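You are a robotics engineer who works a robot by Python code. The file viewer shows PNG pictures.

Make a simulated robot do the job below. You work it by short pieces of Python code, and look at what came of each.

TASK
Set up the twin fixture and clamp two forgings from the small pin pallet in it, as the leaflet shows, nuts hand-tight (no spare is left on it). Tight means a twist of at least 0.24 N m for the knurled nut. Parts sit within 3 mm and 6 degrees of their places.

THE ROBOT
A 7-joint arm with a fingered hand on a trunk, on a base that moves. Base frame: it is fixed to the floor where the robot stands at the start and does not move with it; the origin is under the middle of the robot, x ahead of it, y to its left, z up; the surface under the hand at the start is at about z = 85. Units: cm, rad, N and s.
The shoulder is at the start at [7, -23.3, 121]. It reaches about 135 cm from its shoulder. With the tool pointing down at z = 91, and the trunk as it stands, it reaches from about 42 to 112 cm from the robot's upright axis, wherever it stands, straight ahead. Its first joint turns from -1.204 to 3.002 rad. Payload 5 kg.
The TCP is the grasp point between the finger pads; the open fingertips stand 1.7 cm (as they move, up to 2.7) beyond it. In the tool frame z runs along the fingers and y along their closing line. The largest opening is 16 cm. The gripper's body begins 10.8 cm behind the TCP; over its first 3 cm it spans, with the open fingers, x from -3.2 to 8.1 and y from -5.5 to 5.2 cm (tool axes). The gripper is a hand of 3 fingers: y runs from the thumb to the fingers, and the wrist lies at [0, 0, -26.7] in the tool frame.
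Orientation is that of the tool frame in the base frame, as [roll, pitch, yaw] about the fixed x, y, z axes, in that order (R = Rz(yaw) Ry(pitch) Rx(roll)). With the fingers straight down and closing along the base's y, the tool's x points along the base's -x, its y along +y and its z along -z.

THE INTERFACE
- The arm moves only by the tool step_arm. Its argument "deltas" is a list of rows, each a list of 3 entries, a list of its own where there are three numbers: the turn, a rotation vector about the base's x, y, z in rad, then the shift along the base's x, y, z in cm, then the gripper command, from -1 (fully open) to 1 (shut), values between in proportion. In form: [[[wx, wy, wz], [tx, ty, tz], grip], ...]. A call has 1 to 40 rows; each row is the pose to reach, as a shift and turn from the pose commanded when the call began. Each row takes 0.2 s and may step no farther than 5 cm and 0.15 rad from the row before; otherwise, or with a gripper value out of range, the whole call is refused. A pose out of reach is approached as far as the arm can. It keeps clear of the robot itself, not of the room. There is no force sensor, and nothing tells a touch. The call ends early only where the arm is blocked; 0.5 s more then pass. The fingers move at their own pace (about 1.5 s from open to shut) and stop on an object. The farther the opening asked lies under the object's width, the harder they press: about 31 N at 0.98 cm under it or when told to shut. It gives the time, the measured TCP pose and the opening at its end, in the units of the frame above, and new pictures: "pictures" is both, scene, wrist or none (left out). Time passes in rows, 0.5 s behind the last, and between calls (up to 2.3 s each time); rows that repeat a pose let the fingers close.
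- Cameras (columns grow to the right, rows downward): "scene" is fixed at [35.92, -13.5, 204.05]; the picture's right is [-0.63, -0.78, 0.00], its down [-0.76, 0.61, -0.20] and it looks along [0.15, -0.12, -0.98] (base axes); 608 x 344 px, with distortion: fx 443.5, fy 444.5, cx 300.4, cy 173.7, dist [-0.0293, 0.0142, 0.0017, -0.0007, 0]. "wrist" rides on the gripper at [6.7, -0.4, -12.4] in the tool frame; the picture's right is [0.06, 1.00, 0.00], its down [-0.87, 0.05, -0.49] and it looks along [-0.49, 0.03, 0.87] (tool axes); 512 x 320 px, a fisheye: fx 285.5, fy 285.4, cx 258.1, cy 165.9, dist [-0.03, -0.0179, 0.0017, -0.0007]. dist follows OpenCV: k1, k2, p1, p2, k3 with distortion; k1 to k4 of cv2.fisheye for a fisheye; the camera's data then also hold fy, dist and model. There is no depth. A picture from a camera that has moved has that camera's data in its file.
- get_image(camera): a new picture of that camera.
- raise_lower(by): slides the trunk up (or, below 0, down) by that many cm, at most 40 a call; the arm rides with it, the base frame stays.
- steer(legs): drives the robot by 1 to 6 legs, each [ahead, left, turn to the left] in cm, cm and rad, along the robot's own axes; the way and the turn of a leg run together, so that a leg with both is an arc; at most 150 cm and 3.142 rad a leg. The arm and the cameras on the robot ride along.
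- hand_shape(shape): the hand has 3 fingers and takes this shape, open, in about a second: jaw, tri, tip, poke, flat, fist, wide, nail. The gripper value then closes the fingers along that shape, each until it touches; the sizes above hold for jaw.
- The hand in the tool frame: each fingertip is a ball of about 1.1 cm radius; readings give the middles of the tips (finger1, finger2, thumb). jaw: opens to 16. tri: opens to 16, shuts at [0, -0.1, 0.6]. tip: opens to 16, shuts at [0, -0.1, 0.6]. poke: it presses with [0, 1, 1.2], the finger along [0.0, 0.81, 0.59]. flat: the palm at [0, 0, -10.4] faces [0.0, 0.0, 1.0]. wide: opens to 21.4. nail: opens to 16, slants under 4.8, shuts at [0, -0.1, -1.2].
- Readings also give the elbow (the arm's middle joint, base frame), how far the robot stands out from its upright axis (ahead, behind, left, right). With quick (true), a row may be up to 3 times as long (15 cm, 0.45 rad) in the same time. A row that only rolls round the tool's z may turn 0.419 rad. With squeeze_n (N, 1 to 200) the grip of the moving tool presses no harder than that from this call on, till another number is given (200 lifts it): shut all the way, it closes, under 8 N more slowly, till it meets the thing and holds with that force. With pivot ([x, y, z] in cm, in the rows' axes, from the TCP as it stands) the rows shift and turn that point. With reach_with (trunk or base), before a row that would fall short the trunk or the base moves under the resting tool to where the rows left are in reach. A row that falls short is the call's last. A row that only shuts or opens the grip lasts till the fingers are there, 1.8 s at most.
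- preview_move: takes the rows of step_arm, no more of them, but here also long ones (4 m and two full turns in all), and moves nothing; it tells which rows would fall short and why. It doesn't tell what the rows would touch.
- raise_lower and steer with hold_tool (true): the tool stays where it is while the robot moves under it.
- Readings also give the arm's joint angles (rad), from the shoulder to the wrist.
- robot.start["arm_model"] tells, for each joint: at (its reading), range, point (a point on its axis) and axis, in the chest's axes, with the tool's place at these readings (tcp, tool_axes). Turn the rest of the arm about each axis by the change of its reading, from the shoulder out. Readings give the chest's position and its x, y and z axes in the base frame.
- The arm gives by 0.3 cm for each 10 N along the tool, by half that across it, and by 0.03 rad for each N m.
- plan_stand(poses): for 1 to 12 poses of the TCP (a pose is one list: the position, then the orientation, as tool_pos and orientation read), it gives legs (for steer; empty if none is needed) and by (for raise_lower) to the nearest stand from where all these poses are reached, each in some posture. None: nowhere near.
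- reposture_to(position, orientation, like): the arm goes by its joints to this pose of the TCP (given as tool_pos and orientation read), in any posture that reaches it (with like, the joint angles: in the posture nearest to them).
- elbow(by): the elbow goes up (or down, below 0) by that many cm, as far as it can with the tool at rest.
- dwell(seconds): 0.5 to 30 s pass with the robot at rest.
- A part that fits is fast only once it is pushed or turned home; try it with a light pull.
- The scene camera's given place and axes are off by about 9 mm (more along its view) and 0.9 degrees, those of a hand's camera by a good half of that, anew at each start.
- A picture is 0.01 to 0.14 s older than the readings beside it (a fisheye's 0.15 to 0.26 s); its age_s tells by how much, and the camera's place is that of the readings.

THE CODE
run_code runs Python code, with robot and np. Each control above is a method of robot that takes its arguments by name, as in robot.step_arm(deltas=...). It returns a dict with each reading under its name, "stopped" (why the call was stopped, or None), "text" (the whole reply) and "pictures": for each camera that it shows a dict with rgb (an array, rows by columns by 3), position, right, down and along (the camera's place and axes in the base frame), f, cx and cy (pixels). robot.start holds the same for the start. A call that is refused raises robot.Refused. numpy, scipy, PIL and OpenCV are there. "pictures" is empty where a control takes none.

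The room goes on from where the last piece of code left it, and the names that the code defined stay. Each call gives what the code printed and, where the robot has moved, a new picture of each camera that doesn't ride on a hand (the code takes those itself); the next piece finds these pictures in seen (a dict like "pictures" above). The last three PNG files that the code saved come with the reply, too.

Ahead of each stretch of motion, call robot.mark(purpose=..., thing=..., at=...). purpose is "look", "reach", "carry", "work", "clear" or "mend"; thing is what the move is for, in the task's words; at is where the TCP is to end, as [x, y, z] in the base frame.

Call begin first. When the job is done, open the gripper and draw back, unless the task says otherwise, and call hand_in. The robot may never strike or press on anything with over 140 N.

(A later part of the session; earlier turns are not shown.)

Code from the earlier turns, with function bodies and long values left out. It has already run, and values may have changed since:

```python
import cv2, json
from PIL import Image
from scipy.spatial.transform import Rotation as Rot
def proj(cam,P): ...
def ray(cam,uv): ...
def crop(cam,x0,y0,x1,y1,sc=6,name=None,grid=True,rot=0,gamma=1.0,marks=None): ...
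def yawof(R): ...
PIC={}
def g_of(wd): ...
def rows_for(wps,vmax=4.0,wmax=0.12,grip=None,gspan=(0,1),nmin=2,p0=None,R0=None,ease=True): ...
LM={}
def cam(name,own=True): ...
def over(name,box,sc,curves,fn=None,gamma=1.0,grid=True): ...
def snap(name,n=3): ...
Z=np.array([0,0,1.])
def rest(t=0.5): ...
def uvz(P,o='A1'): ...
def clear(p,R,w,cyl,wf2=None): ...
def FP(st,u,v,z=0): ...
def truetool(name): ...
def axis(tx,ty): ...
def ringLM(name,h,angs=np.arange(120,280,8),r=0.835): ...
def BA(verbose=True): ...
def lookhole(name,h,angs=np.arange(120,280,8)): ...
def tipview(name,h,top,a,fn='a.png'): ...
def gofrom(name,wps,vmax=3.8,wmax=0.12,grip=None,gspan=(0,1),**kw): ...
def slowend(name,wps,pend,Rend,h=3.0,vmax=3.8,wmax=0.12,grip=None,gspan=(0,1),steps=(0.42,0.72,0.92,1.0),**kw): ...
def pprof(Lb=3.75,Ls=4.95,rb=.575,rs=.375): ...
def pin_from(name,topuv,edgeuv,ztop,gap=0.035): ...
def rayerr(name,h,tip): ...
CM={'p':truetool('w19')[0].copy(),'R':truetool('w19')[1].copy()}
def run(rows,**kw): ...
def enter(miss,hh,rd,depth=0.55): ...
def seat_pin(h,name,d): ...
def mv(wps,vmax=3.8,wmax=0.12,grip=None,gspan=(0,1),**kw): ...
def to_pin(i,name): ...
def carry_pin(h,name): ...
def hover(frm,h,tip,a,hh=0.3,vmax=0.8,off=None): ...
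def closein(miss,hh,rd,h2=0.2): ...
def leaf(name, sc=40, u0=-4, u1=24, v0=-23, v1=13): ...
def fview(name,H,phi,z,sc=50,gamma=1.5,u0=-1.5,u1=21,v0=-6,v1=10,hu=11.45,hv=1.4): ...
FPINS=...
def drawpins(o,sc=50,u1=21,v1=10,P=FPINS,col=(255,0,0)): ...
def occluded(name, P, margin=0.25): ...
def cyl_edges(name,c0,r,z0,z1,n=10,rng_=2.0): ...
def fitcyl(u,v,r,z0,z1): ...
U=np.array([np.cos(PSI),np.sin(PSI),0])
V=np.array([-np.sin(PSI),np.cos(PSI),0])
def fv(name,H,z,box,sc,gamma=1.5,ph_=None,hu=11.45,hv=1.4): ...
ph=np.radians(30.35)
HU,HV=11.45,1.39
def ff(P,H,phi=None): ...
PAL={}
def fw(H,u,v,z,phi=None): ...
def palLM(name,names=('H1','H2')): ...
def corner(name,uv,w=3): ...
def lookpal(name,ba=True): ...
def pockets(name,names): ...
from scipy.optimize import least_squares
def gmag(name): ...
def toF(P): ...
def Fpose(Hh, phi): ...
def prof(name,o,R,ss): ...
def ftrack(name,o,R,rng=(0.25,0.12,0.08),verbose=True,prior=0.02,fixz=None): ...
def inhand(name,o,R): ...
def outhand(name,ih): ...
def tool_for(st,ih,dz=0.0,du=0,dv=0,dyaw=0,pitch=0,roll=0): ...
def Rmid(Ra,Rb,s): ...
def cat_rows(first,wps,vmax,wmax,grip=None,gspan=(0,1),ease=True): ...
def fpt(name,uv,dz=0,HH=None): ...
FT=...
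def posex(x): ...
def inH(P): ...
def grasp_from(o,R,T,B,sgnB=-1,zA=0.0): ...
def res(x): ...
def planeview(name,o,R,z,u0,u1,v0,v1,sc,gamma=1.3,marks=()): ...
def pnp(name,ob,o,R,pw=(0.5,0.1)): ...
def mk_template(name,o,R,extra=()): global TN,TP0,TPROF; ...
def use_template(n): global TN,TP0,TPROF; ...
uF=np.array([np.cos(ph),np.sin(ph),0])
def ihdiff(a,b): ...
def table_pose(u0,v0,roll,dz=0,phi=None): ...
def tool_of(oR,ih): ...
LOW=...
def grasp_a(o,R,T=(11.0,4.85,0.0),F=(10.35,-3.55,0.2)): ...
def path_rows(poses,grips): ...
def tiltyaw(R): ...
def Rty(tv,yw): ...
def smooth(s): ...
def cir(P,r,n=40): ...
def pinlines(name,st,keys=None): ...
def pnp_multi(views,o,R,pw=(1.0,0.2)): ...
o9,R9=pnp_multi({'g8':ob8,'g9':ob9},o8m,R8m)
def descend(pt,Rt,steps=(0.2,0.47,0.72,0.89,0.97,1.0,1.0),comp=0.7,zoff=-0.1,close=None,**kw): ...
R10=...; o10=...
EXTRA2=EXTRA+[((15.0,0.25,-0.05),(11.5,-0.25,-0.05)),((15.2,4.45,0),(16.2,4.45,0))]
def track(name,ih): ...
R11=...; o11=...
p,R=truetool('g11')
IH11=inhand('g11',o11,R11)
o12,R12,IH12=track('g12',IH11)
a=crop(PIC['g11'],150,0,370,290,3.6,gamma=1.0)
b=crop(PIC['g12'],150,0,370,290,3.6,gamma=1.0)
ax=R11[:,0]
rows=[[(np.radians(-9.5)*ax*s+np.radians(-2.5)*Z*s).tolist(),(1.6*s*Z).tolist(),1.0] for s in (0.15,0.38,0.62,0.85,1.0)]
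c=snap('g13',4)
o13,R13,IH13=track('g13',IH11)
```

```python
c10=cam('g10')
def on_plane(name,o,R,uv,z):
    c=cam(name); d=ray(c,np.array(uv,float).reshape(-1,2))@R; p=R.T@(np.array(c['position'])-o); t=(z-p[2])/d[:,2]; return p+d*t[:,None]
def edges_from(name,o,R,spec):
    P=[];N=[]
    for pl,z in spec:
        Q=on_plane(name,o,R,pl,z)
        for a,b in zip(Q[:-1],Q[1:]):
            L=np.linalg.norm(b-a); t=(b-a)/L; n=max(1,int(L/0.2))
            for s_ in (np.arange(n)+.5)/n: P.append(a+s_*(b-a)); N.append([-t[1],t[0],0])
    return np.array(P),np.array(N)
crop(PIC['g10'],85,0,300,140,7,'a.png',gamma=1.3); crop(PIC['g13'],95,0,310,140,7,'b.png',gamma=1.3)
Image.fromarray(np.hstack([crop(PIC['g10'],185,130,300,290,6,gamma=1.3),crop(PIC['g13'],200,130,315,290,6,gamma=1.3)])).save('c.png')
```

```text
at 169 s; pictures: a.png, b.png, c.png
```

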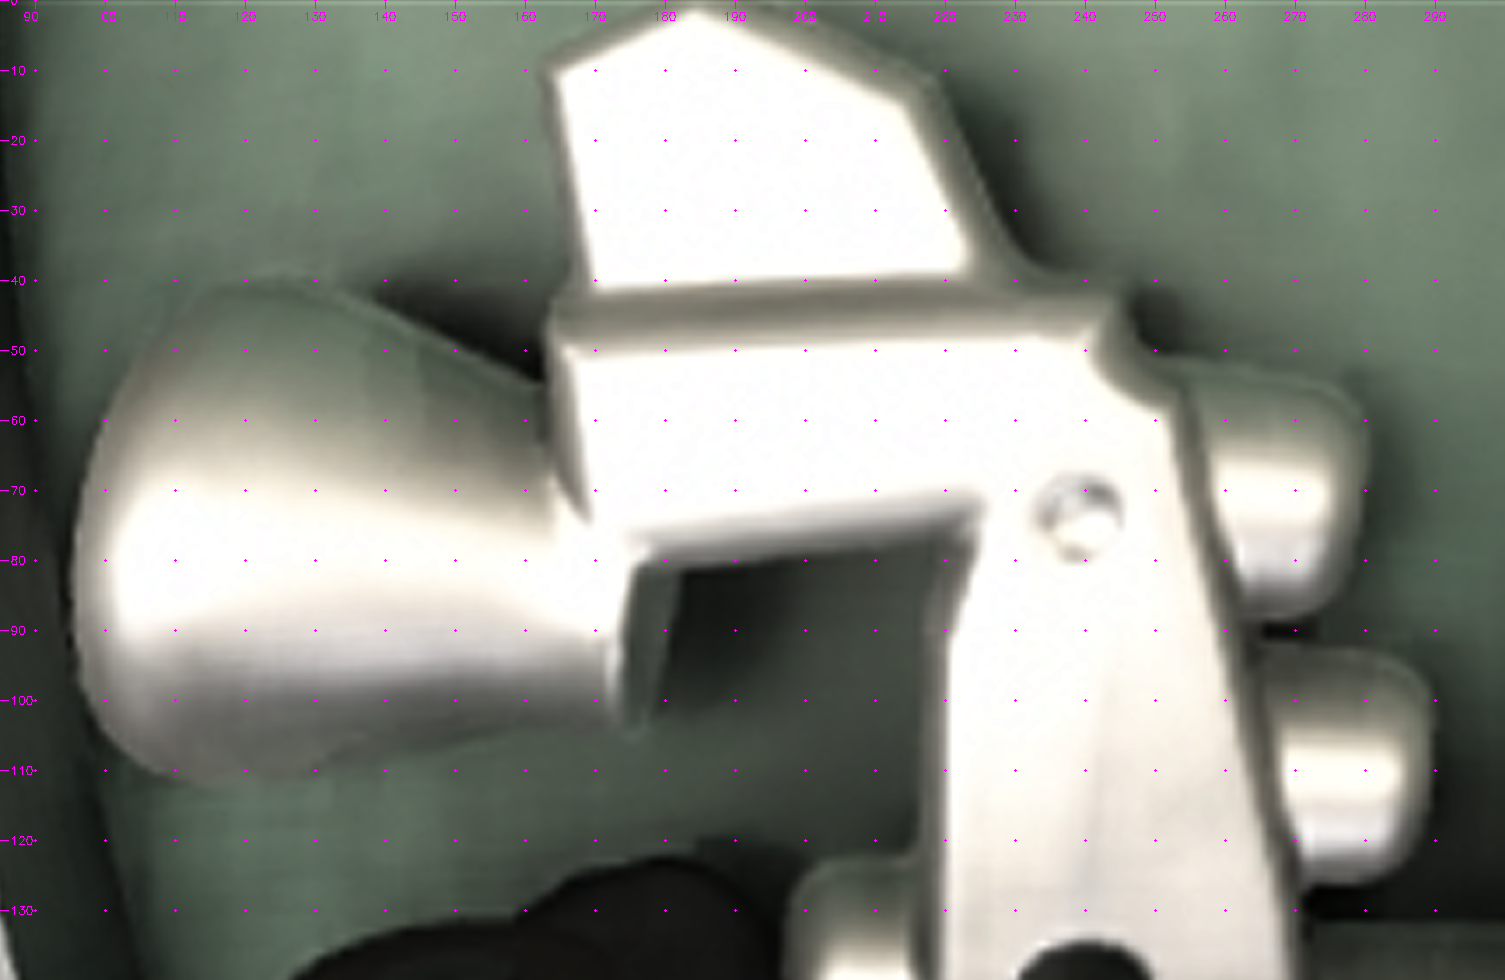

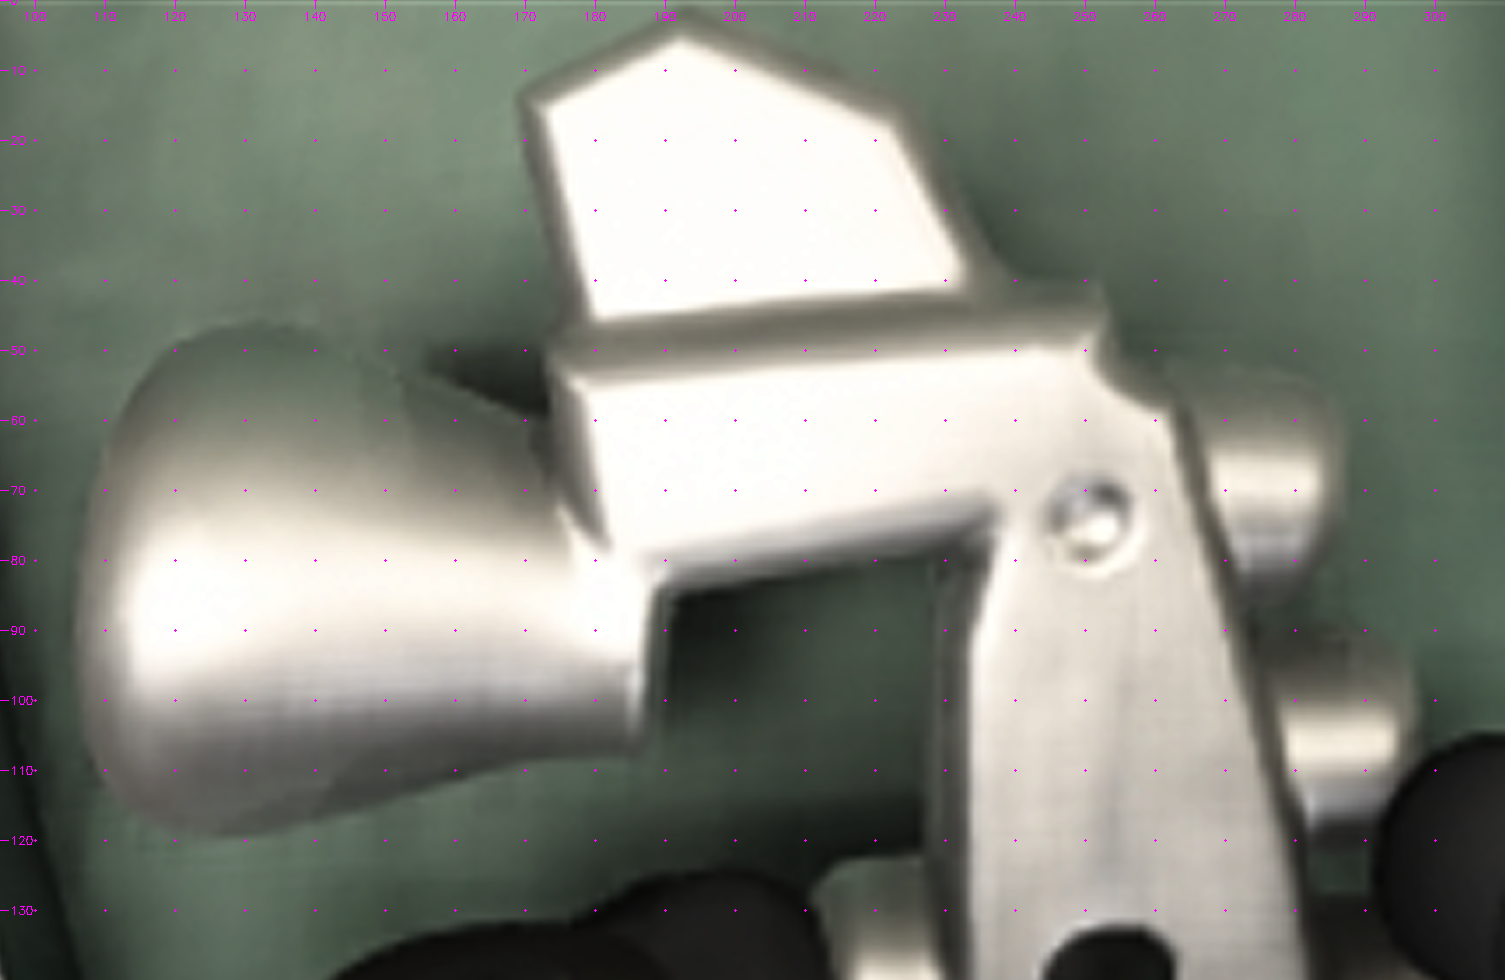

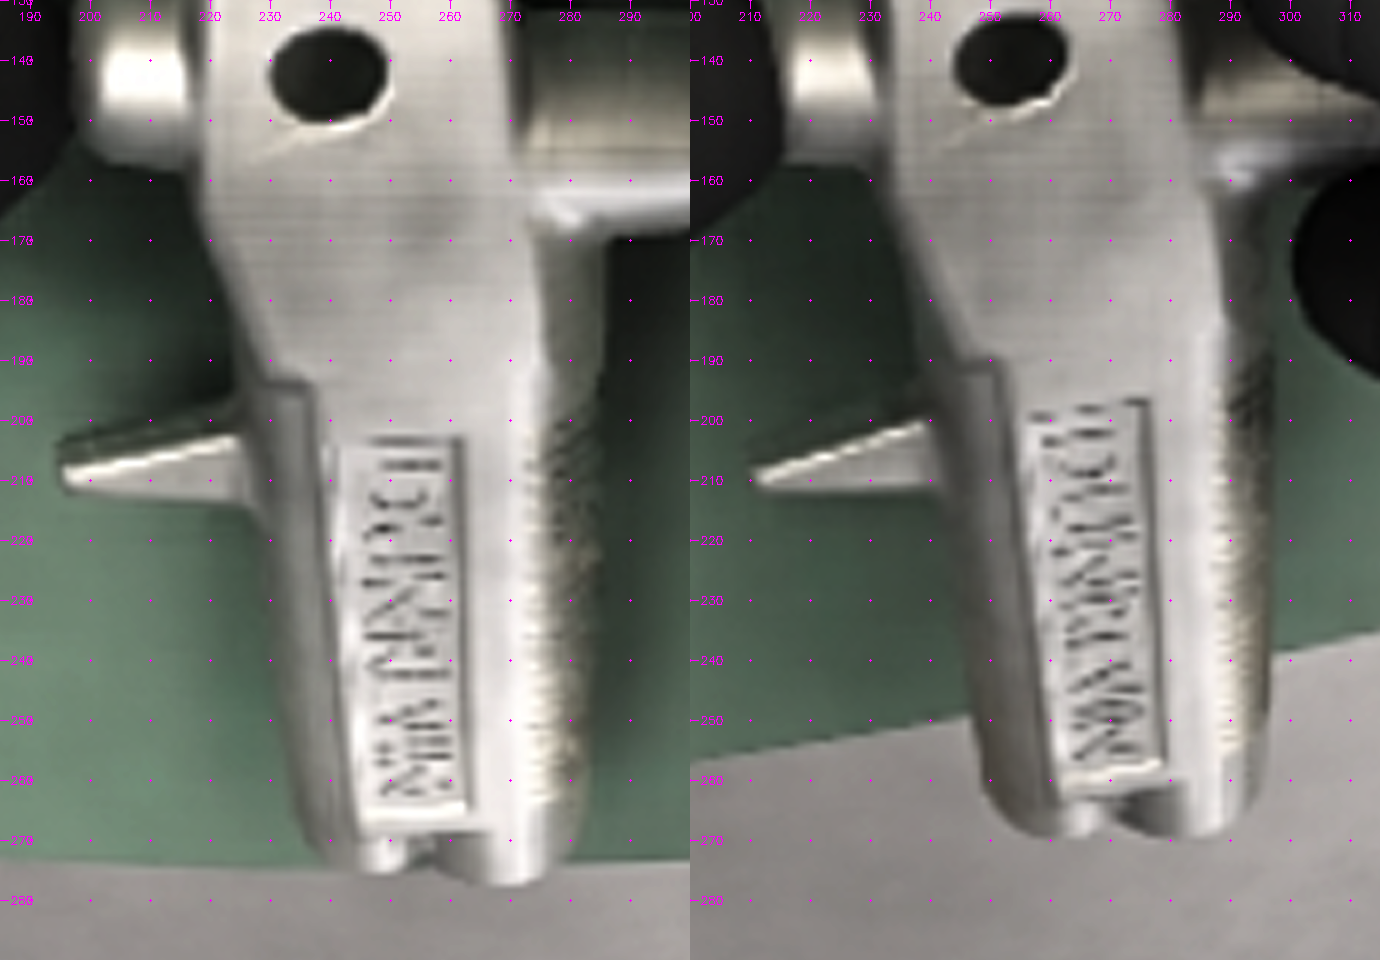

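```python
CORR=[('fL',(164.2,10.3),(172.3,15.0),-.62),('fR',(213.8,15.0),(222.2,17.8),-.62),('frL',(169.7,41.7),(180,46),-.62),('frR',(223.3,38.8),(232.8,40.8),-.62),
('bL',(166.7,50.7),(178.3,55.0),0),('bR',(241,48.5),(251,49.5),0),('ch',(251.8,58.5),(262,58.7),0),('nc',(226,71),(238,71.5),0),('dim',(239.3,73.8),(250.7,75),-.05),('ho',(239.8,142.3),(253.4,139.7),0),
('step',(236.5,194.3),(251.7,191),0),('pfr',(261.7,203),(276.3,196.7),0),('prr',(263,264),(278.5,257),0),('prl',(245.5,268.3),(261.3,262.3),0),('lug',(195.3,209.5),(211,209.7),-.8),
('b2',(279,70),(286,68),-1.1),('b1',(290,108),(297,104.5),-1.1),('se',(270,277.5),(284,269.8),-.3),('bulb',(95.3,84),(106,91),-0.3)]
for k,a,b,z in CORR: FT[k]=on_plane('g10',o10,R10,a,z)[0]
print({k:FT[k].round(2).tolist() for k,_,_,_ in CORR})
o13b,R13b=pnp_multi({'g13':{k:b for k,a,b,z in CORR}},o13,R13,(3,0.5))
print([(k,(proj(cam('g13'),o13b+R13b@FT[k])[0]-b).round(1).tolist()) for k,a,b,z in CORR])
IH13b=inhand('g13',o13b,R13b); ihdiff(IH13,IH13b)
p,R=truetool('g13'); print('tips in forging frame',[(R13b.T@(p+R@t-o13b)+[0,0,1.1]).round(2).tolist() for t in PIC['g13']['tips']])
```

```text
{'fL': [18.34, 4.53, -0.62], 'fR': [17.79, 2.2, -0.62], 'frL': [16.73, 4.38, -0.62], 'frR': [16.59, 1.83, -0.62], 'bL': [16.36, 4.42, 0.0], 'bR': [16.12, 1.04, 0.0], 'ch': [15.62, 0.57, 0.0], 'nc': [15.11, 1.77, 0.0], 'dim': [14.92, 1.17, -0.05], 'ho': [11.46, 1.35, 0.0], 'step': [8.3, 1.75, 0.0], 'pfr': [7.57, 0.36, 0.0], 'prr': [2.19, 0.41, -0.0], 'prl': [1.86, 1.65, 0.0], 'lug': [6.78, 4.41, -0.8], 'b2': [14.82, -0.81, -1.1], 'b1': [12.75, -1.38, -1.1], 'se': [0.15, -0.09, -0.3], 'bulb': [15.29, 8.58, -0.3]}
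pnp rms 0.40 hole [  6.1  -31.14  89.91] [ -2.94  -0.49 -23.44]
[('fL', [0.5, 0.2]), ('fR', [0.1, 0.4]), ('frL', [-0.1, -0.1]), ('frR', [-0.2, 0.1]), ('bL', [0.3, -0.2]), ('bR', [0.3, 0.1]), ('ch', [-0.0, 0.0]), ('nc', [-0.2, 0.4]), ('dim', [-0.1, -1.0]), ('ho', [-0.0, 0.1]), ('step', [-0.2, -0.5]), ('pfr', [-0.5, 0.3]), ('prr', [-0.2, -0.1]), ('prl', [0.2, 0.4]), ('lug', [-0.7, -0.6]), ('b2', [0.0, 0.4]), ('b1', [0.8, -0.5]), ('se', [0.8, 0.0]), ('bulb', [-0.6, 0.5])]
turn in hand [-2.31  1.25  0.05] com shift [-0.02  0.06  0.26]
tips in forging frame [[12.02, -1.75, 1.29], [8.94, -2.15, 1.3], [11.42, 4.4, 0.57]]
at 169 s; pictures: none, as the robot has not moved
```

```python
mk_template('g13',o13b,R13b,EXTRA2); IH=IH13b
pA,RA=tool_for('A',IH); print(uvz(pA),np.degrees(yawof(RA)),np.degrees(RA[:2,2]))
p0,R0=CM['p'].copy(),CM['R'].copy(); q0=uvz(p0); qA=uvz(pA); zc=pA[2]+8.3
wps=[(FP('A',q0[0]+0.3,q0[1]+0.5,q0[2]+3.5),Rmid(R0,RA,.4)),(FP('A',q0[0]+1.8,q0[1]+6,zc-0.4),RA),(FP('A',qA[0]-2,-13,zc),RA),(FP('A',qA[0]-0.1,qA[1]-1.6,zc-0.1),RA),(pA+7.0*Z,RA),(pA+3.4*Z,RA)]
rows=rows_for(wps,2.0,0.05,None,(0,1),p0=p0,R0=R0); print(len(rows))
for rv,d,g in rows[::2]:
    Rt=Rot.from_rotvec(rv).as_matrix()@R0; P=(LOW@IH[1].T+IH[0])@Rt.T+p0+d
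    print(uvz(p0+d).round(1),'bulb',uvz(P[6]).round(1),'shank',P[2,2].round(1))
print(robot.preview_move(deltas=rows)['text'])
```

```text
template 164
[10.94  1.34 90.57] 147.56566717955704 [-4.18 -7.15]
24
[  5.5 -31.2  90.9] bulb [  9.9 -25.4  87.4] shank 88.4
[  5.9 -30.5  94.3] bulb [ 10.2 -24.6  90.9] shank 91.8
[  6.6 -28.1  97.1] bulb [ 11.  -22.2  93.8] shank 94.6
[  7.4 -24.7  98.5] bulb [ 11.8 -18.8  95.3] shank 96.0
[  8.  -20.9  98.7] bulb [ 12.4 -15.   95.5] shank 96.2
[  8.4 -17.1  98.8] bulb [ 12.8 -11.2  95.6] shank 96.3
[  8.9 -13.3  98.9] bulb [13.3 -7.4 95.6] shank 96.4
[ 9.5 -9.5 98.9] bulb [13.8 -3.6 95.6] shank 96.4
[10.1 -5.8 98.8] bulb [14.5  0.2 95.6] shank 96.3
[10.7 -2.  98.8] bulb [15.   4.  95.5] shank 96.3
[10.9  1.3 97.6] bulb [15.3  7.3 94.3] shank 95.1
[10.9  1.3 94.4] bulb [15.3  7.3 91.2] shank 91.9
every row is in reach
fingertips at the last pose, as now bent (base frame): [[62.4, -37.8, 93.9], [59.4, -37.0, 93.9], [64.3, -32.0, 93.1]]
at 169 s; pictures: scene
```

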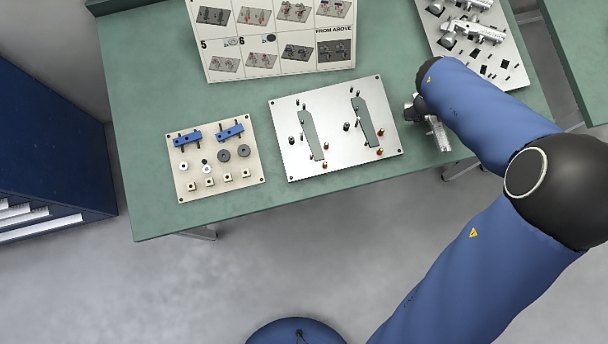

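```python
robot.mark(purpose='carry',thing='forging 1',at=pA.tolist())
r=run(rows); r=rest(0.5); c=snap('g14',5)
o14,R14,IH14=track('g14',IH); ihdiff(IH,IH14); print(uvz(o14+R14@[HU,HV,0]))
Image.fromarray(cv2.resize(c['rgb'],None,fx=2.5,fy=2.5,interpolation=cv2.INTER_CUBIC)).save('a.png')
TOPS={'p1':90.8,'p2':90.8,'nl':90.15,'m':90.15,'f1':90.15,'f2':90.15,'stud':94.45,'heel':90.85}
def pincurves(name,st): return [proj(cam(name),cir(FP(st,u,v,TOPS[k]),r_)) for k,(u,v,r_) in FPINS.items()]
over('g14',np.array([130,0,380,300]),4,pincurves('g14','A'),'b.png')
```

```text
t 174.5 pos [62.67, -34.48, 94.03] yaw 147.48 tilt [-0.08 -0.12] w 4.41 stop None 
  tips [[1.51, 2.86, 0.54], [-1.48, 3.68, 0.64], [0.03, -3.19, 0.38]] q [-0.15, 2.276, -0.379, 2.007, -0.934, 0.377, -1.85]
  read-cmd [-0.    0.12  0.06] [ 0.37  0.32 -0.15]
t 175.0 pos [62.66, -34.48, 94.02] yaw 147.48 tilt [-0.08 -0.12] w 4.41 stop None 
  tips [[1.51, 2.86, 0.54], [-1.48, 3.68, 0.64], [0.03, -3.19, 0.38]] q [-0.152, 2.276, -0.379, 2.007, -0.934, 0.377, -1.85]
g14 n 159 / 164 rms 0.26 hole [ 63.12 -34.63  93.66] roll,pitch,yaw [  0.27   0.41 -24.1 ]
turn in hand [ 0.07  0.06 -0.23] com shift [-0.03  0.    0.05]
[11.36  1.49 93.66]
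at 175 s; pictures: scene, a.png, b.png
```

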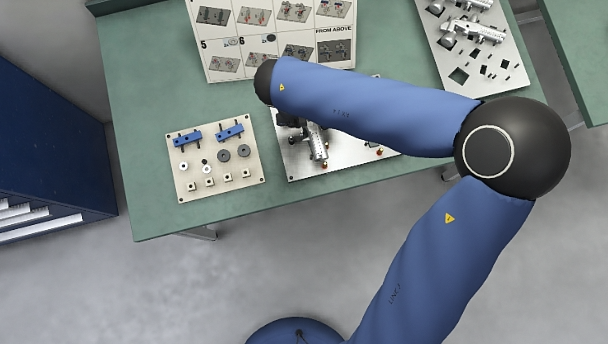

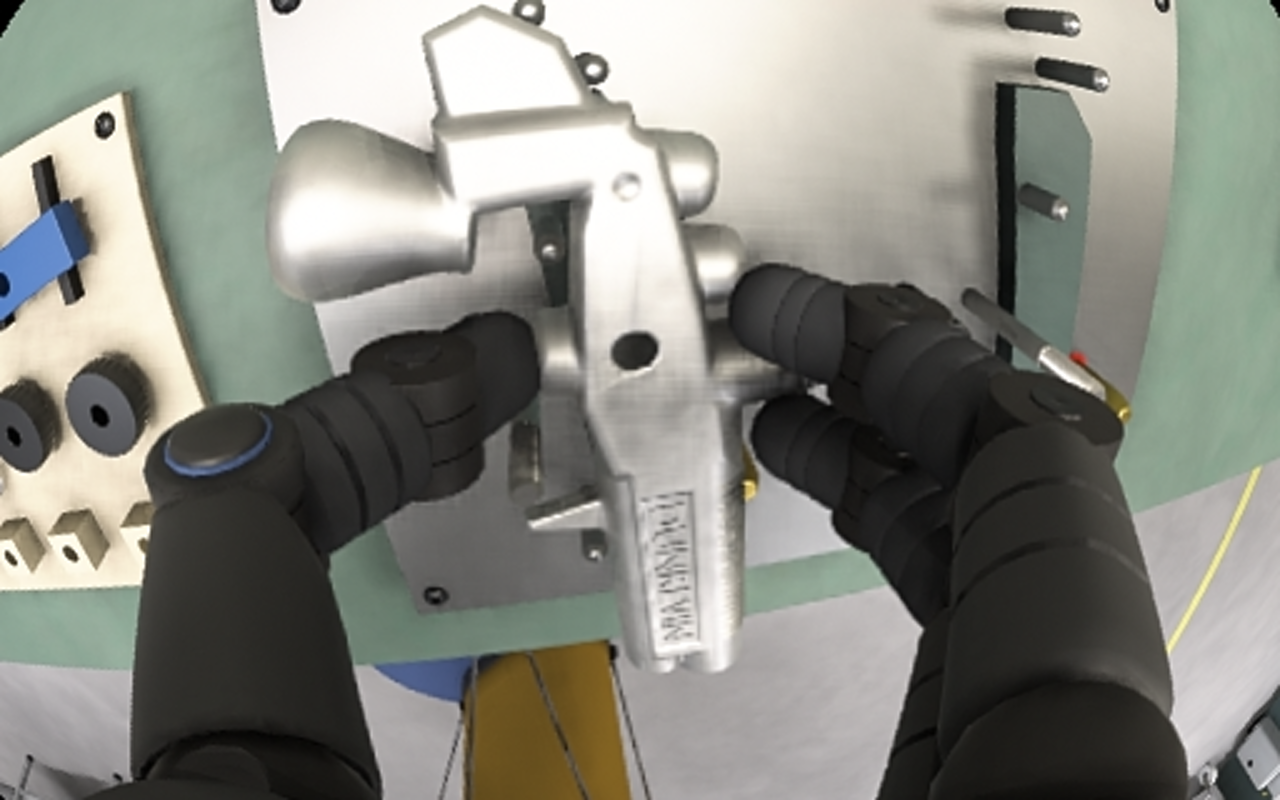

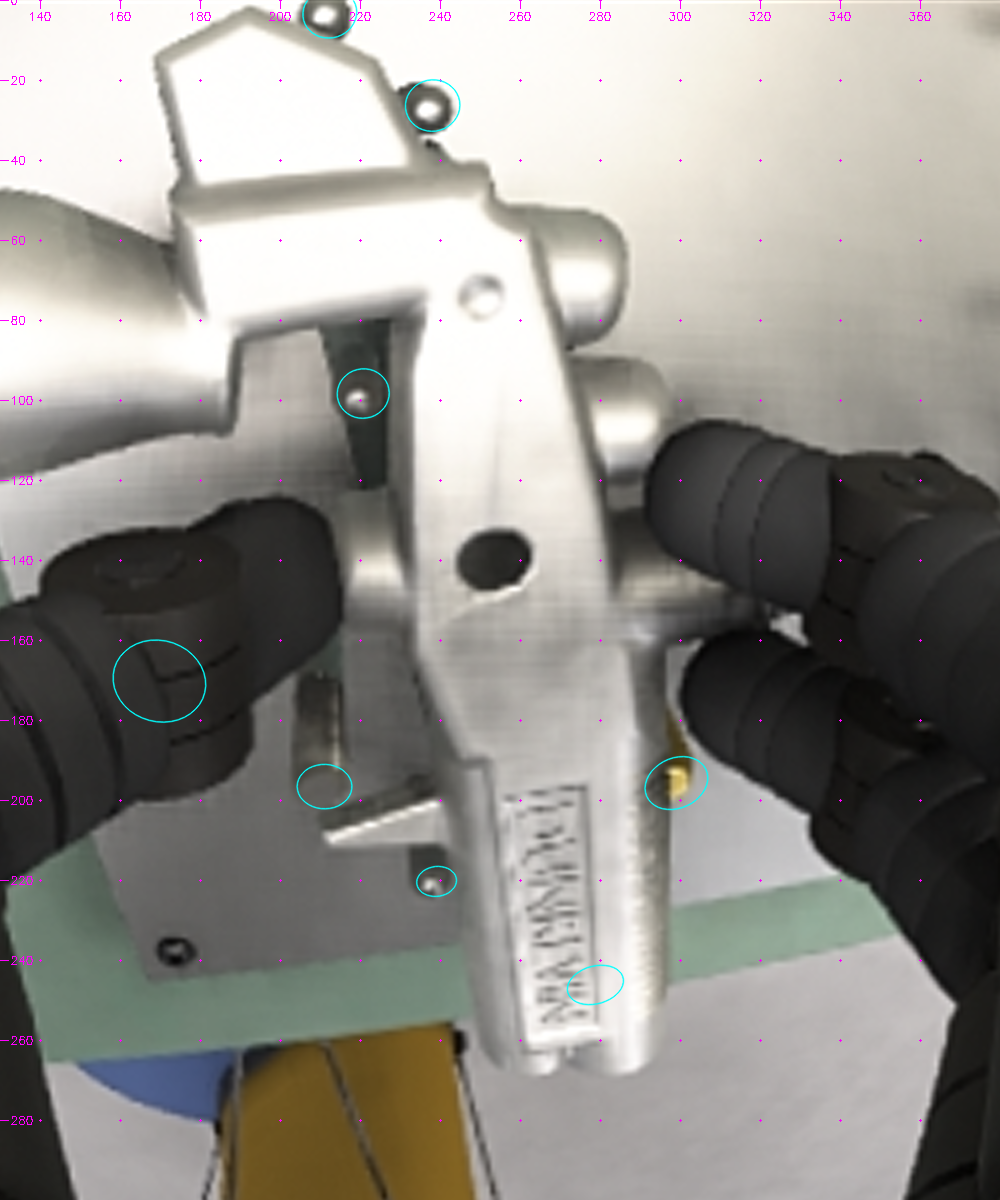

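```python
robot.mark(purpose='carry',thing='forging 1',at=pA.tolist())
d=0.06*U-0.06*V; rv=np.radians(-0.3)*V+np.radians(-0.2)*U
rows=[[(rv*min(1,3*s)).tolist(),(d*min(1,3*s)-2.3*s*Z).tolist(),1.0] for s in (0.17,0.35,0.52,0.69,0.85,1.0)]
r=run(rows); r=rest(0.5); c=snap('g15',5)
o15,R15,IH15=track('g15',IH14); ihdiff(IH14,IH15); print(uvz(o15+R15@[HU,HV,0]))
over('g15',np.array([130,0,380,300]),4,pincurves('g15','A'),'b.png')
```

```text
t 176.5 pos [62.71, -34.68, 91.54] yaw 147.42 tilt [-0.07 -0.12] w 4.41 stop None 
  tips [[1.4, 2.67, 0.51], [-1.51, 3.55, 0.59], [0.03, -3.19, 0.38]] q [-0.178, 2.25, -0.375, 2.011, -0.922, 0.332, -1.84]
  read-cmd [ 0.01 -0.   -0.13] [ 0.36  0.24 -0.15]
t 177.0 pos [62.71, -34.69, 91.55] yaw 147.54 tilt [-0.07 -0.12] w 4.41 stop None 
  tips [[1.4, 2.67, 0.51], [-1.51, 3.55, 0.59], [0.03, -3.19, 0.38]] q [-0.178, 2.25, -0.377, 2.011, -0.92, 0.33, -1.84]
g15 n 161 / 164 rms 0.25 hole [ 63.17 -34.83  91.2 ] roll,pitch,yaw [  0.31  -0.52 -23.87]
turn in hand [ 0.29  0.52 -0.04] com shift [-0.   -0.01  0.  ]
[11.48  1.33 91.2 ]
at 177 s; pictures: scene, b.png
```

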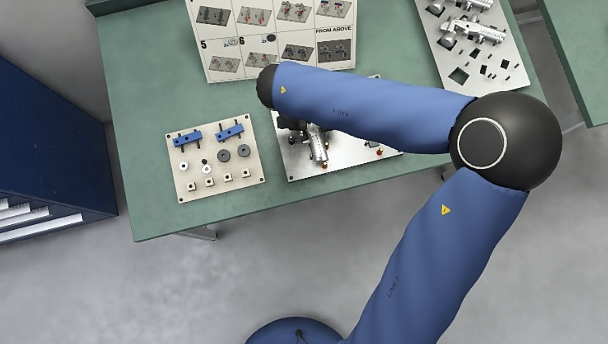

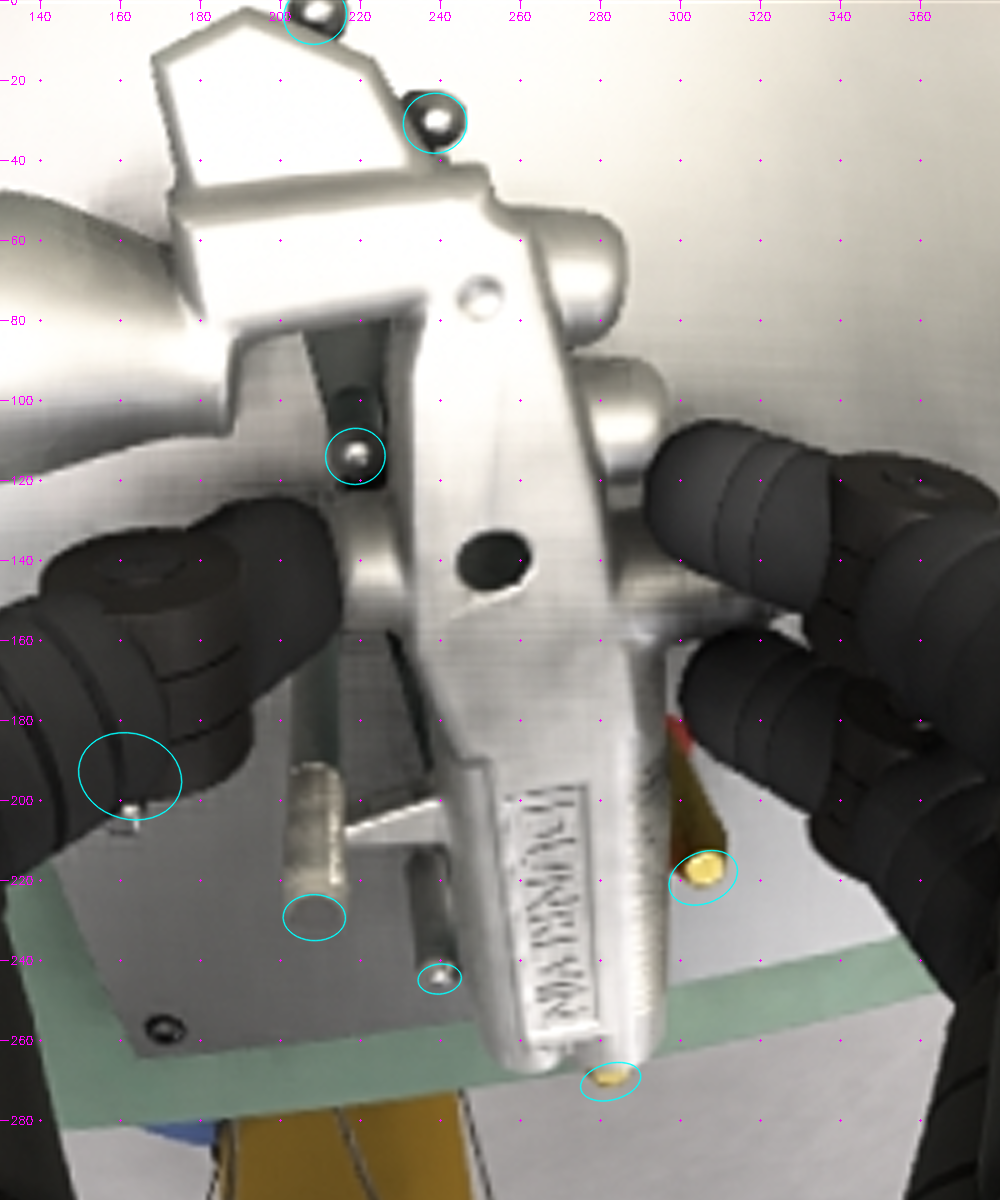

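```python
d=-0.02*U+0.04*V
rows=[[[0,0,0],(d*min(1,3*s)-1.15*s*Z).tolist(),1.0] for s in (0.28,0.56,0.8,1.0)]
r=run(rows); r=rest(0.5); c=snap('g16',5)
o16,R16,IH16=track('g16',IH15); ihdiff(IH15,IH16); print(uvz(o16+R16@[HU,HV,0]))
over('g16',np.array([130,0,380,300]),4,pincurves('g16','A'),'b.png')
```

```text
t 178.0 pos [62.61, -34.63, 90.58] yaw 147.54 tilt [-0.08 -0.13] w 4.36 stop None 
  tips [[1.4, 2.67, 0.51], [-1.51, 3.55, 0.59], [0.03, -3.19, 0.38]] q [-0.197, 2.239, -0.37, 2.007, -0.916, 0.319, -1.838]
  read-cmd [-0.09  0.    0.06] [ 0.22  0.33 -0.04]
t 178.5 pos [62.6, -34.63, 90.58] yaw 147.52 tilt [-0.07 -0.13] w 4.36 stop None 
  tips [[1.4, 2.67, 0.51], [-1.51, 3.55, 0.59], [0.03, -3.19, 0.38]] q [-0.197, 2.239, -0.37, 2.007, -0.918, 0.319, -1.838]
g16 n 157 / 164 rms 0.28 hole [ 63.06 -34.77  90.19] roll,pitch,yaw [  0.49   0.43 -23.37]
turn in hand [ 0.21 -1.   -0.65] com shift [-0.03  0.    0.01]
[11.36  1.34 90.19]
at 179 s; pictures: scene, b.png
```

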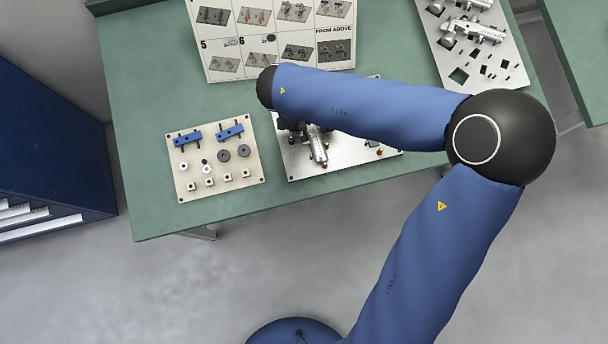

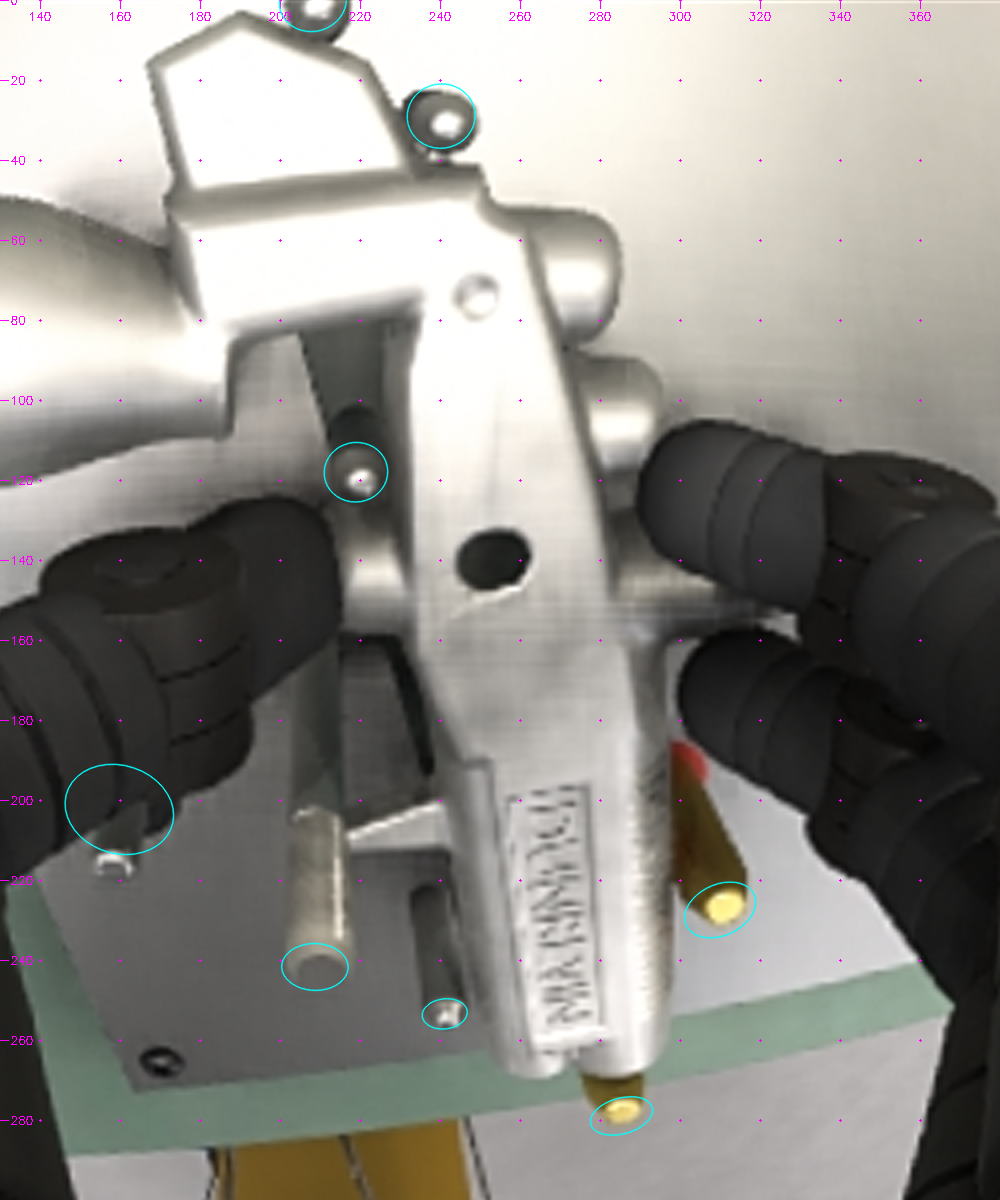

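```python
H2=LM['H2']; oH2,RH2=Fpose(H2,ph)
def grasp_g1(o,R,T=(12.0,4.7,0.1),F2=(12.55,-2.28,0.2),z1=0.2):
    """reversed hand: finger 2 (tool x=-1.5) at F2"""
    T=np.array(T,float);B=np.array(F2,float); d=B-T
    def f(x):
        Rt=Rot.from_euler('xyz',x[3:6]).as_matrix()@np.diag([-1.,1,-1]); w=x[6]
        return np.r_[x[:3]+Rt@[0,-1.14-w/2,0.5]-T,x[:3]+Rt@[-1.5,1.03+w/2,0.6]-B,(x[:3]+Rt@[1.5,1.03+w/2,0.6])[2]-z1]
    x=least_squares(f,np.r_[(T+B)/2+[0,0,.55],0,0,np.pi+0.24,4.7]).x
    Rt=Rot.from_euler('xyz',x[3:6]).as_matrix()@np.diag([-1.,1,-1])
    return o+R@(x[:3]+[0,0,-1.1]),R@Rt,x[6],x[:3]+Rt@[1.5,1.03+x[6]/2,0.6]
CYL2={k:(fw(H2,a,b,0),r_,89.95) for k,(a,b,r_) in PAL.items()}
for T_,F_ in (((12.0,4.7,0.1),(12.55,-2.28,0.2)),((12.1,4.7,0.1),(12.4,-2.28,0.2)),((12.1,4.7,0.1),(12.4,-2.28,0.35))):
    pg,Rg,wg,F1=grasp_g1(oH2,RH2,T_,F_,F_[2]); print(pg,np.degrees(yawof(Rg)),wg,F1.round(2),[clear(pg,Rg,w,CYL2) for w in (wg,wg+.7,wg+1.0)])
p0=CM['p'].copy(); t0,y0=tiltyaw(CM['R']); t1,y1=tiltyaw(Rg); y1=y0+(y1-y0)%(2*np.pi); print(np.degrees([y0,y1]))
poses=[(p0+7*Z,CM['R'])]+[(p0+7*Z+(pg+9*Z-p0-7*Z)*s,Rty(t0+(t1-t0)*s,y0+(y1-y0)*s)) for s in np.linspace(0.1,1,10)]+[(pg,Rg)]
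print(robot.preview_move(deltas=path_rows(poses,[0]*len(poses)))['text'])
print(robot.start['arm_model'])
Image.fromarray(planeview('g9',o9,R9,-1.1,8,19,-5.5,7,70,marks=[(12.1,4.7,1.15),(12.4,-2.28,1.03),(F1[0],F1[1],1.03)]+[v for k,v in PAL.items()])).save('b.png')
```

```text
[ 59.42 -86.77  89.24] -132.7739097483357 4.669071574416896 [15.42 -1.41  0.2 ] [(0.12, 'lug11'), (-0.05, 'lug21'), (-0.12, 'lug21')]
[ 59.41 -86.8   89.24] -134.79092987303252 4.653518154148848 [15.3  -1.51  0.2 ] [(0.05, 'lug11'), (-0.1, 'lug11'), (-0.18, 'lug11')]
[ 59.41 -86.8   89.31] -134.79092987303335 4.657364059429472 [15.3  -1.51  0.35] [(0.17, 'lug11'), (0.01, 'lug11'), (-0.07, 'lug11')]
[147.56 225.21]
every row is in reach
fingertips at the last pose, as now bent (base frame): [[62.4, -87.7, 88.9], [60.9, -90.4, 88.9], [57.1, -84.6, 88.8]]
{'at': [-0.21118, 2.37993, 0.27245, 1.9347, -1.2062, 0.70843, 0.70494], 'range': [[-1.15192, 2.96706], [-0.40143, 2.56563], [-2.56563, 2.56563], [0.03491, 2.51327], [-1.46608, 1.46608], [-2.00713, 2.00713], [-3.00197, 3.00197]], 'point': [[6.66, -13.92, 0.14], [6.66, -22.71, 0.19], [9.18, -34.28, 12.17], [18.76, -60.54, 40.07], [57.22, -44.62, 31.08], [61.23, -49.35, 23.98], [61.25, -49.4, 18.48]], 'axis': [[0.0, -1.0, 0.005], [-0.9784, 0.0011, 0.2069], [0.1497, -0.6866, 0.7115], [-0.1257, 0.7005, 0.7025], [0.489, -0.5724, 0.6583], [0.7617, 0.648, -0.0023], [0.0047, -0.0092, -0.9999]], 'slides': [False, False, False, False, False, False, False], 'tcp': [61.35, -49.6, -2.69], 'tool_axes': [[-1.0, 0.0, -0.0047], [0.0001, 1.0, -0.0092], [0.0047, -0.0092, -0.9999]]}
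at 179 s; pictures: scene, b.png
```

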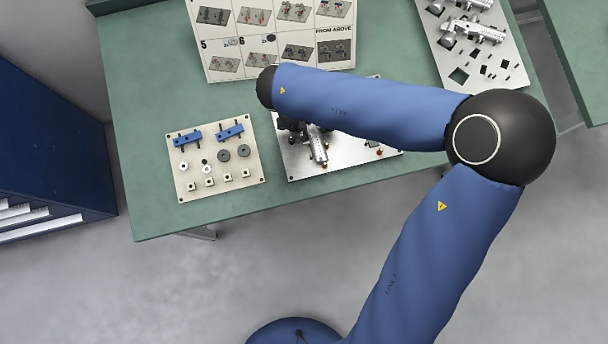

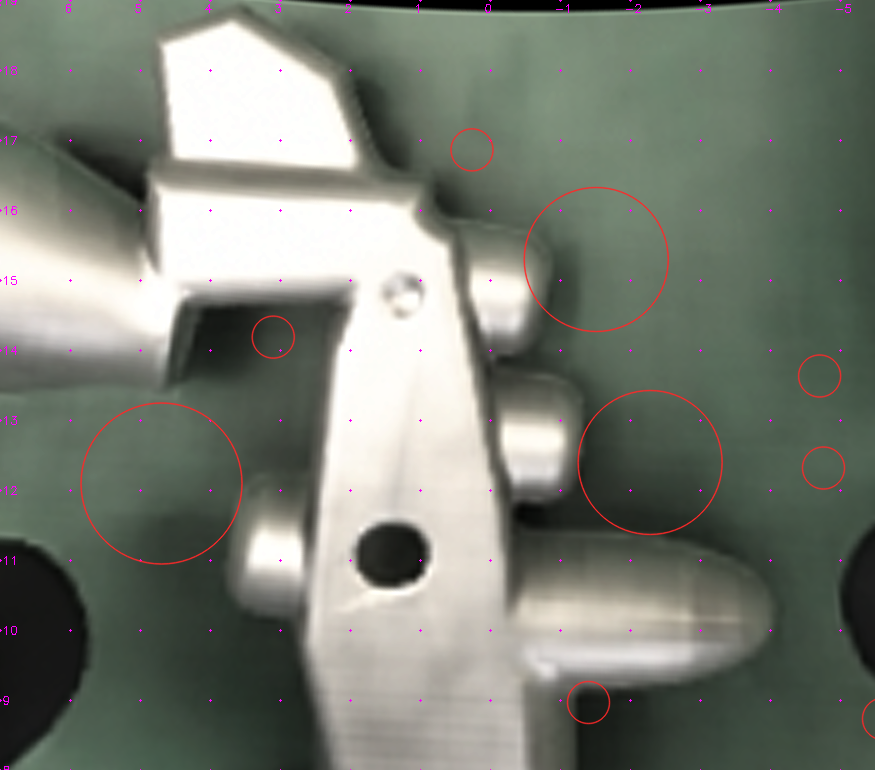

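```python
for T_,B_,zA in (((12.7,-2.45,0.1),(11.85,4.65,0.25),0.3),((12.7,-2.45,0.1),(11.95,4.62,0.3),0.4),((12.8,-2.42,0.1),(11.95,4.62,0.3),0.4)):
    pg,Rg,wg,A_,GF=grasp_from(oH2,RH2,T_,B_,-1,zA)
    print(pg.round(2),np.degrees(yawof(Rg)).round(1),np.degrees(Rg[:2,2]).round(1),round(wg,2),A_.round(2),[clear(pg,Rg,w,CYL2) for w in (wg,wg+.7,wg+1.1)],[clear(pg+0.15*uF,Rg,w,CYL2) for w in (wg+1.1,)])
Image.fromarray(planeview('g9',o9,R9,-1.1,5,17,-5.5,7,70,marks=[(12.7,-2.45,1.15),(11.95,4.62,1.03),(A_[0],A_[1],1.03)]+[v for k,v in PAL.items()])).save('b.png')
```

```text
[ 58.43 -87.93  89.28] 49.3 [-2.3  0.7] 4.82 [9.01 3.68 0.3 ] [(-0.02, 'lug20'), (-0.01, 'lug20'), (-0.16, 'lug21')] [(-0.21, 'lug21')]
[ 58.48 -87.91  89.31] 48.6 [-3.4  0.5] 4.78 [9.1  3.68 0.4 ] [(0.1, 'lug20'), (-0.03, 'lug21'), (-0.18, 'lug21')] [(-0.24, 'lug21')]
[ 58.53 -87.88  89.31] 49.4 [-3.4  0.4] 4.76 [9.12 3.64 0.4 ] [(0.1, 'lug20'), (-0.04, 'lug21'), (-0.19, 'lug21')] [(-0.23, 'lug21')]
at 179 s; pictures: b.png
```

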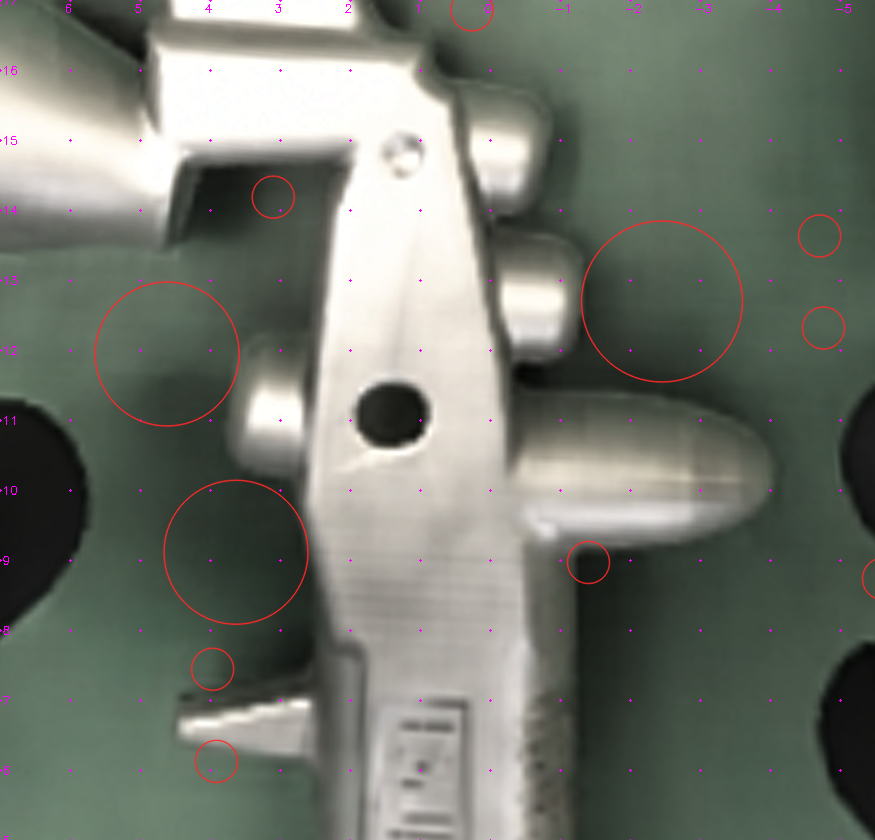

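```python
G5=((12.7,-2.45,0.18),(11.87,4.65,0.33),-1,0.5)
pg,Rg,wg,A_,GF=grasp_from(oH2,RH2,*G5); print(uvz(pg),wg,[clear(pg,Rg,w,CYL2) for w in (wg,wg+.6)])
p0,R0=CM['p'].copy(),CM['R'].copy()
robot.mark(purpose='clear',thing='forging 1',at=(p0+5*Z).tolist())
go=g_of(6.4)
rows=[[[0,0,0],[0,0,0],go]]+[[[0,0,0],[0,0,h],go] for h in (0.8,2.4,4.6)]
r=run(rows); c=snap('g17',3)
p0,R0=CM['p'].copy(),CM['R'].copy(); q0=uvz(p0); qg=uvz(pg)
wps=[(FP('A',q0[0]+0.2,q0[1]-1.2,98.0),Rmid(R0,Rg,.04)),(FP('A',13.0,-14,99.5),Rmid(R0,Rg,.35)),(FP('A',20.0,-34,99.0),Rmid(R0,Rg,.78)),(FP('A',qg[0]-1.0,qg[1]+1.8,96.0),Rmid(R0,Rg,.99)),(pg+3.5*Z,Rg)]
robot.mark(purpose='reach',thing='forging 2',at=pg.tolist())
r=mv(wps,vmax=3.8,wmax=0.125,grip=g_of(wg+0.6),gspan=(0.3,0.7)); r=rest(0.6); c=snap('h1',5)
use_template('f7'); o,R=oH2,RH2
for rg in ((0.25,0.15),(0.12,0.08)): o,R=ftrack('h1',o,R,rng=rg)
print(ff(o+R@[HU,HV,0],H2))
Image.fromarray(cv2.resize(c['rgb'],None,fx=2.5,fy=2.5,interpolation=cv2.INTER_CUBIC)).save('a.png')
Image.fromarray(cv2.resize(PIC['g17']['rgb'],None,fx=2,fy=2,interpolation=cv2.INTER_CUBIC)).save('b.png')
```

```text
[ 28.93 -49.02  89.38] 4.820092989367167 [(0.06, 'lug20'), (0.05, 'lug21')]
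t 180.7 pos [62.61, -34.68, 95.3] yaw 147.37 tilt [-0.07 -0.12] w 6.45 stop None 
  tips [[1.55, 4.4, 0.61], [-1.47, 4.36, 0.56], [-0.02, -4.24, 0.43]] q [-0.131, 2.286, -0.38, 2.011, -0.944, 0.387, -1.854]
  read-cmd [-0.09 -0.05  0.18] [ 0.36  0.24 -0.21]
t 185.5 pos [58.44, -88.02, 92.76] yaw 48.82 tilt [-0.07 -0.  ] w 5.44 stop None 
  tips [[1.5, 3.8, 0.61], [-1.57, 3.8, 0.54], [-0.02, -3.87, 0.52]] q [-0.707, 1.929, -0.562, 0.585, -0.89, 1.15, -1.122]
  read-cmd [-0.01 -0.11 -0.12] [ 0.43 -0.1  -0.27]
t 186.1 pos [58.41, -88.1, 92.71] yaw 48.82 tilt [-0.07 -0.  ] w 5.44 stop None 
  tips [[1.5, 3.8, 0.61], [-1.57, 3.8, 0.54], [-0.02, -3.87, 0.52]] q [-0.702, 1.929, -0.562, 0.586, -0.894, 1.145, -1.124]
h1 n 102 / 107 rms 0.47 hole [ 58.17 -87.53  89.59] roll,pitch,yaw [-0.78 -0.23 30.32]
h1 n 100 / 107 rms 0.35 hole [ 58.17 -87.52  89.58] roll,pitch,yaw [-0.73 -0.3  30.3 ]
[11.55  1.38]
at 186 s; pictures: scene, a.png, b.png
```

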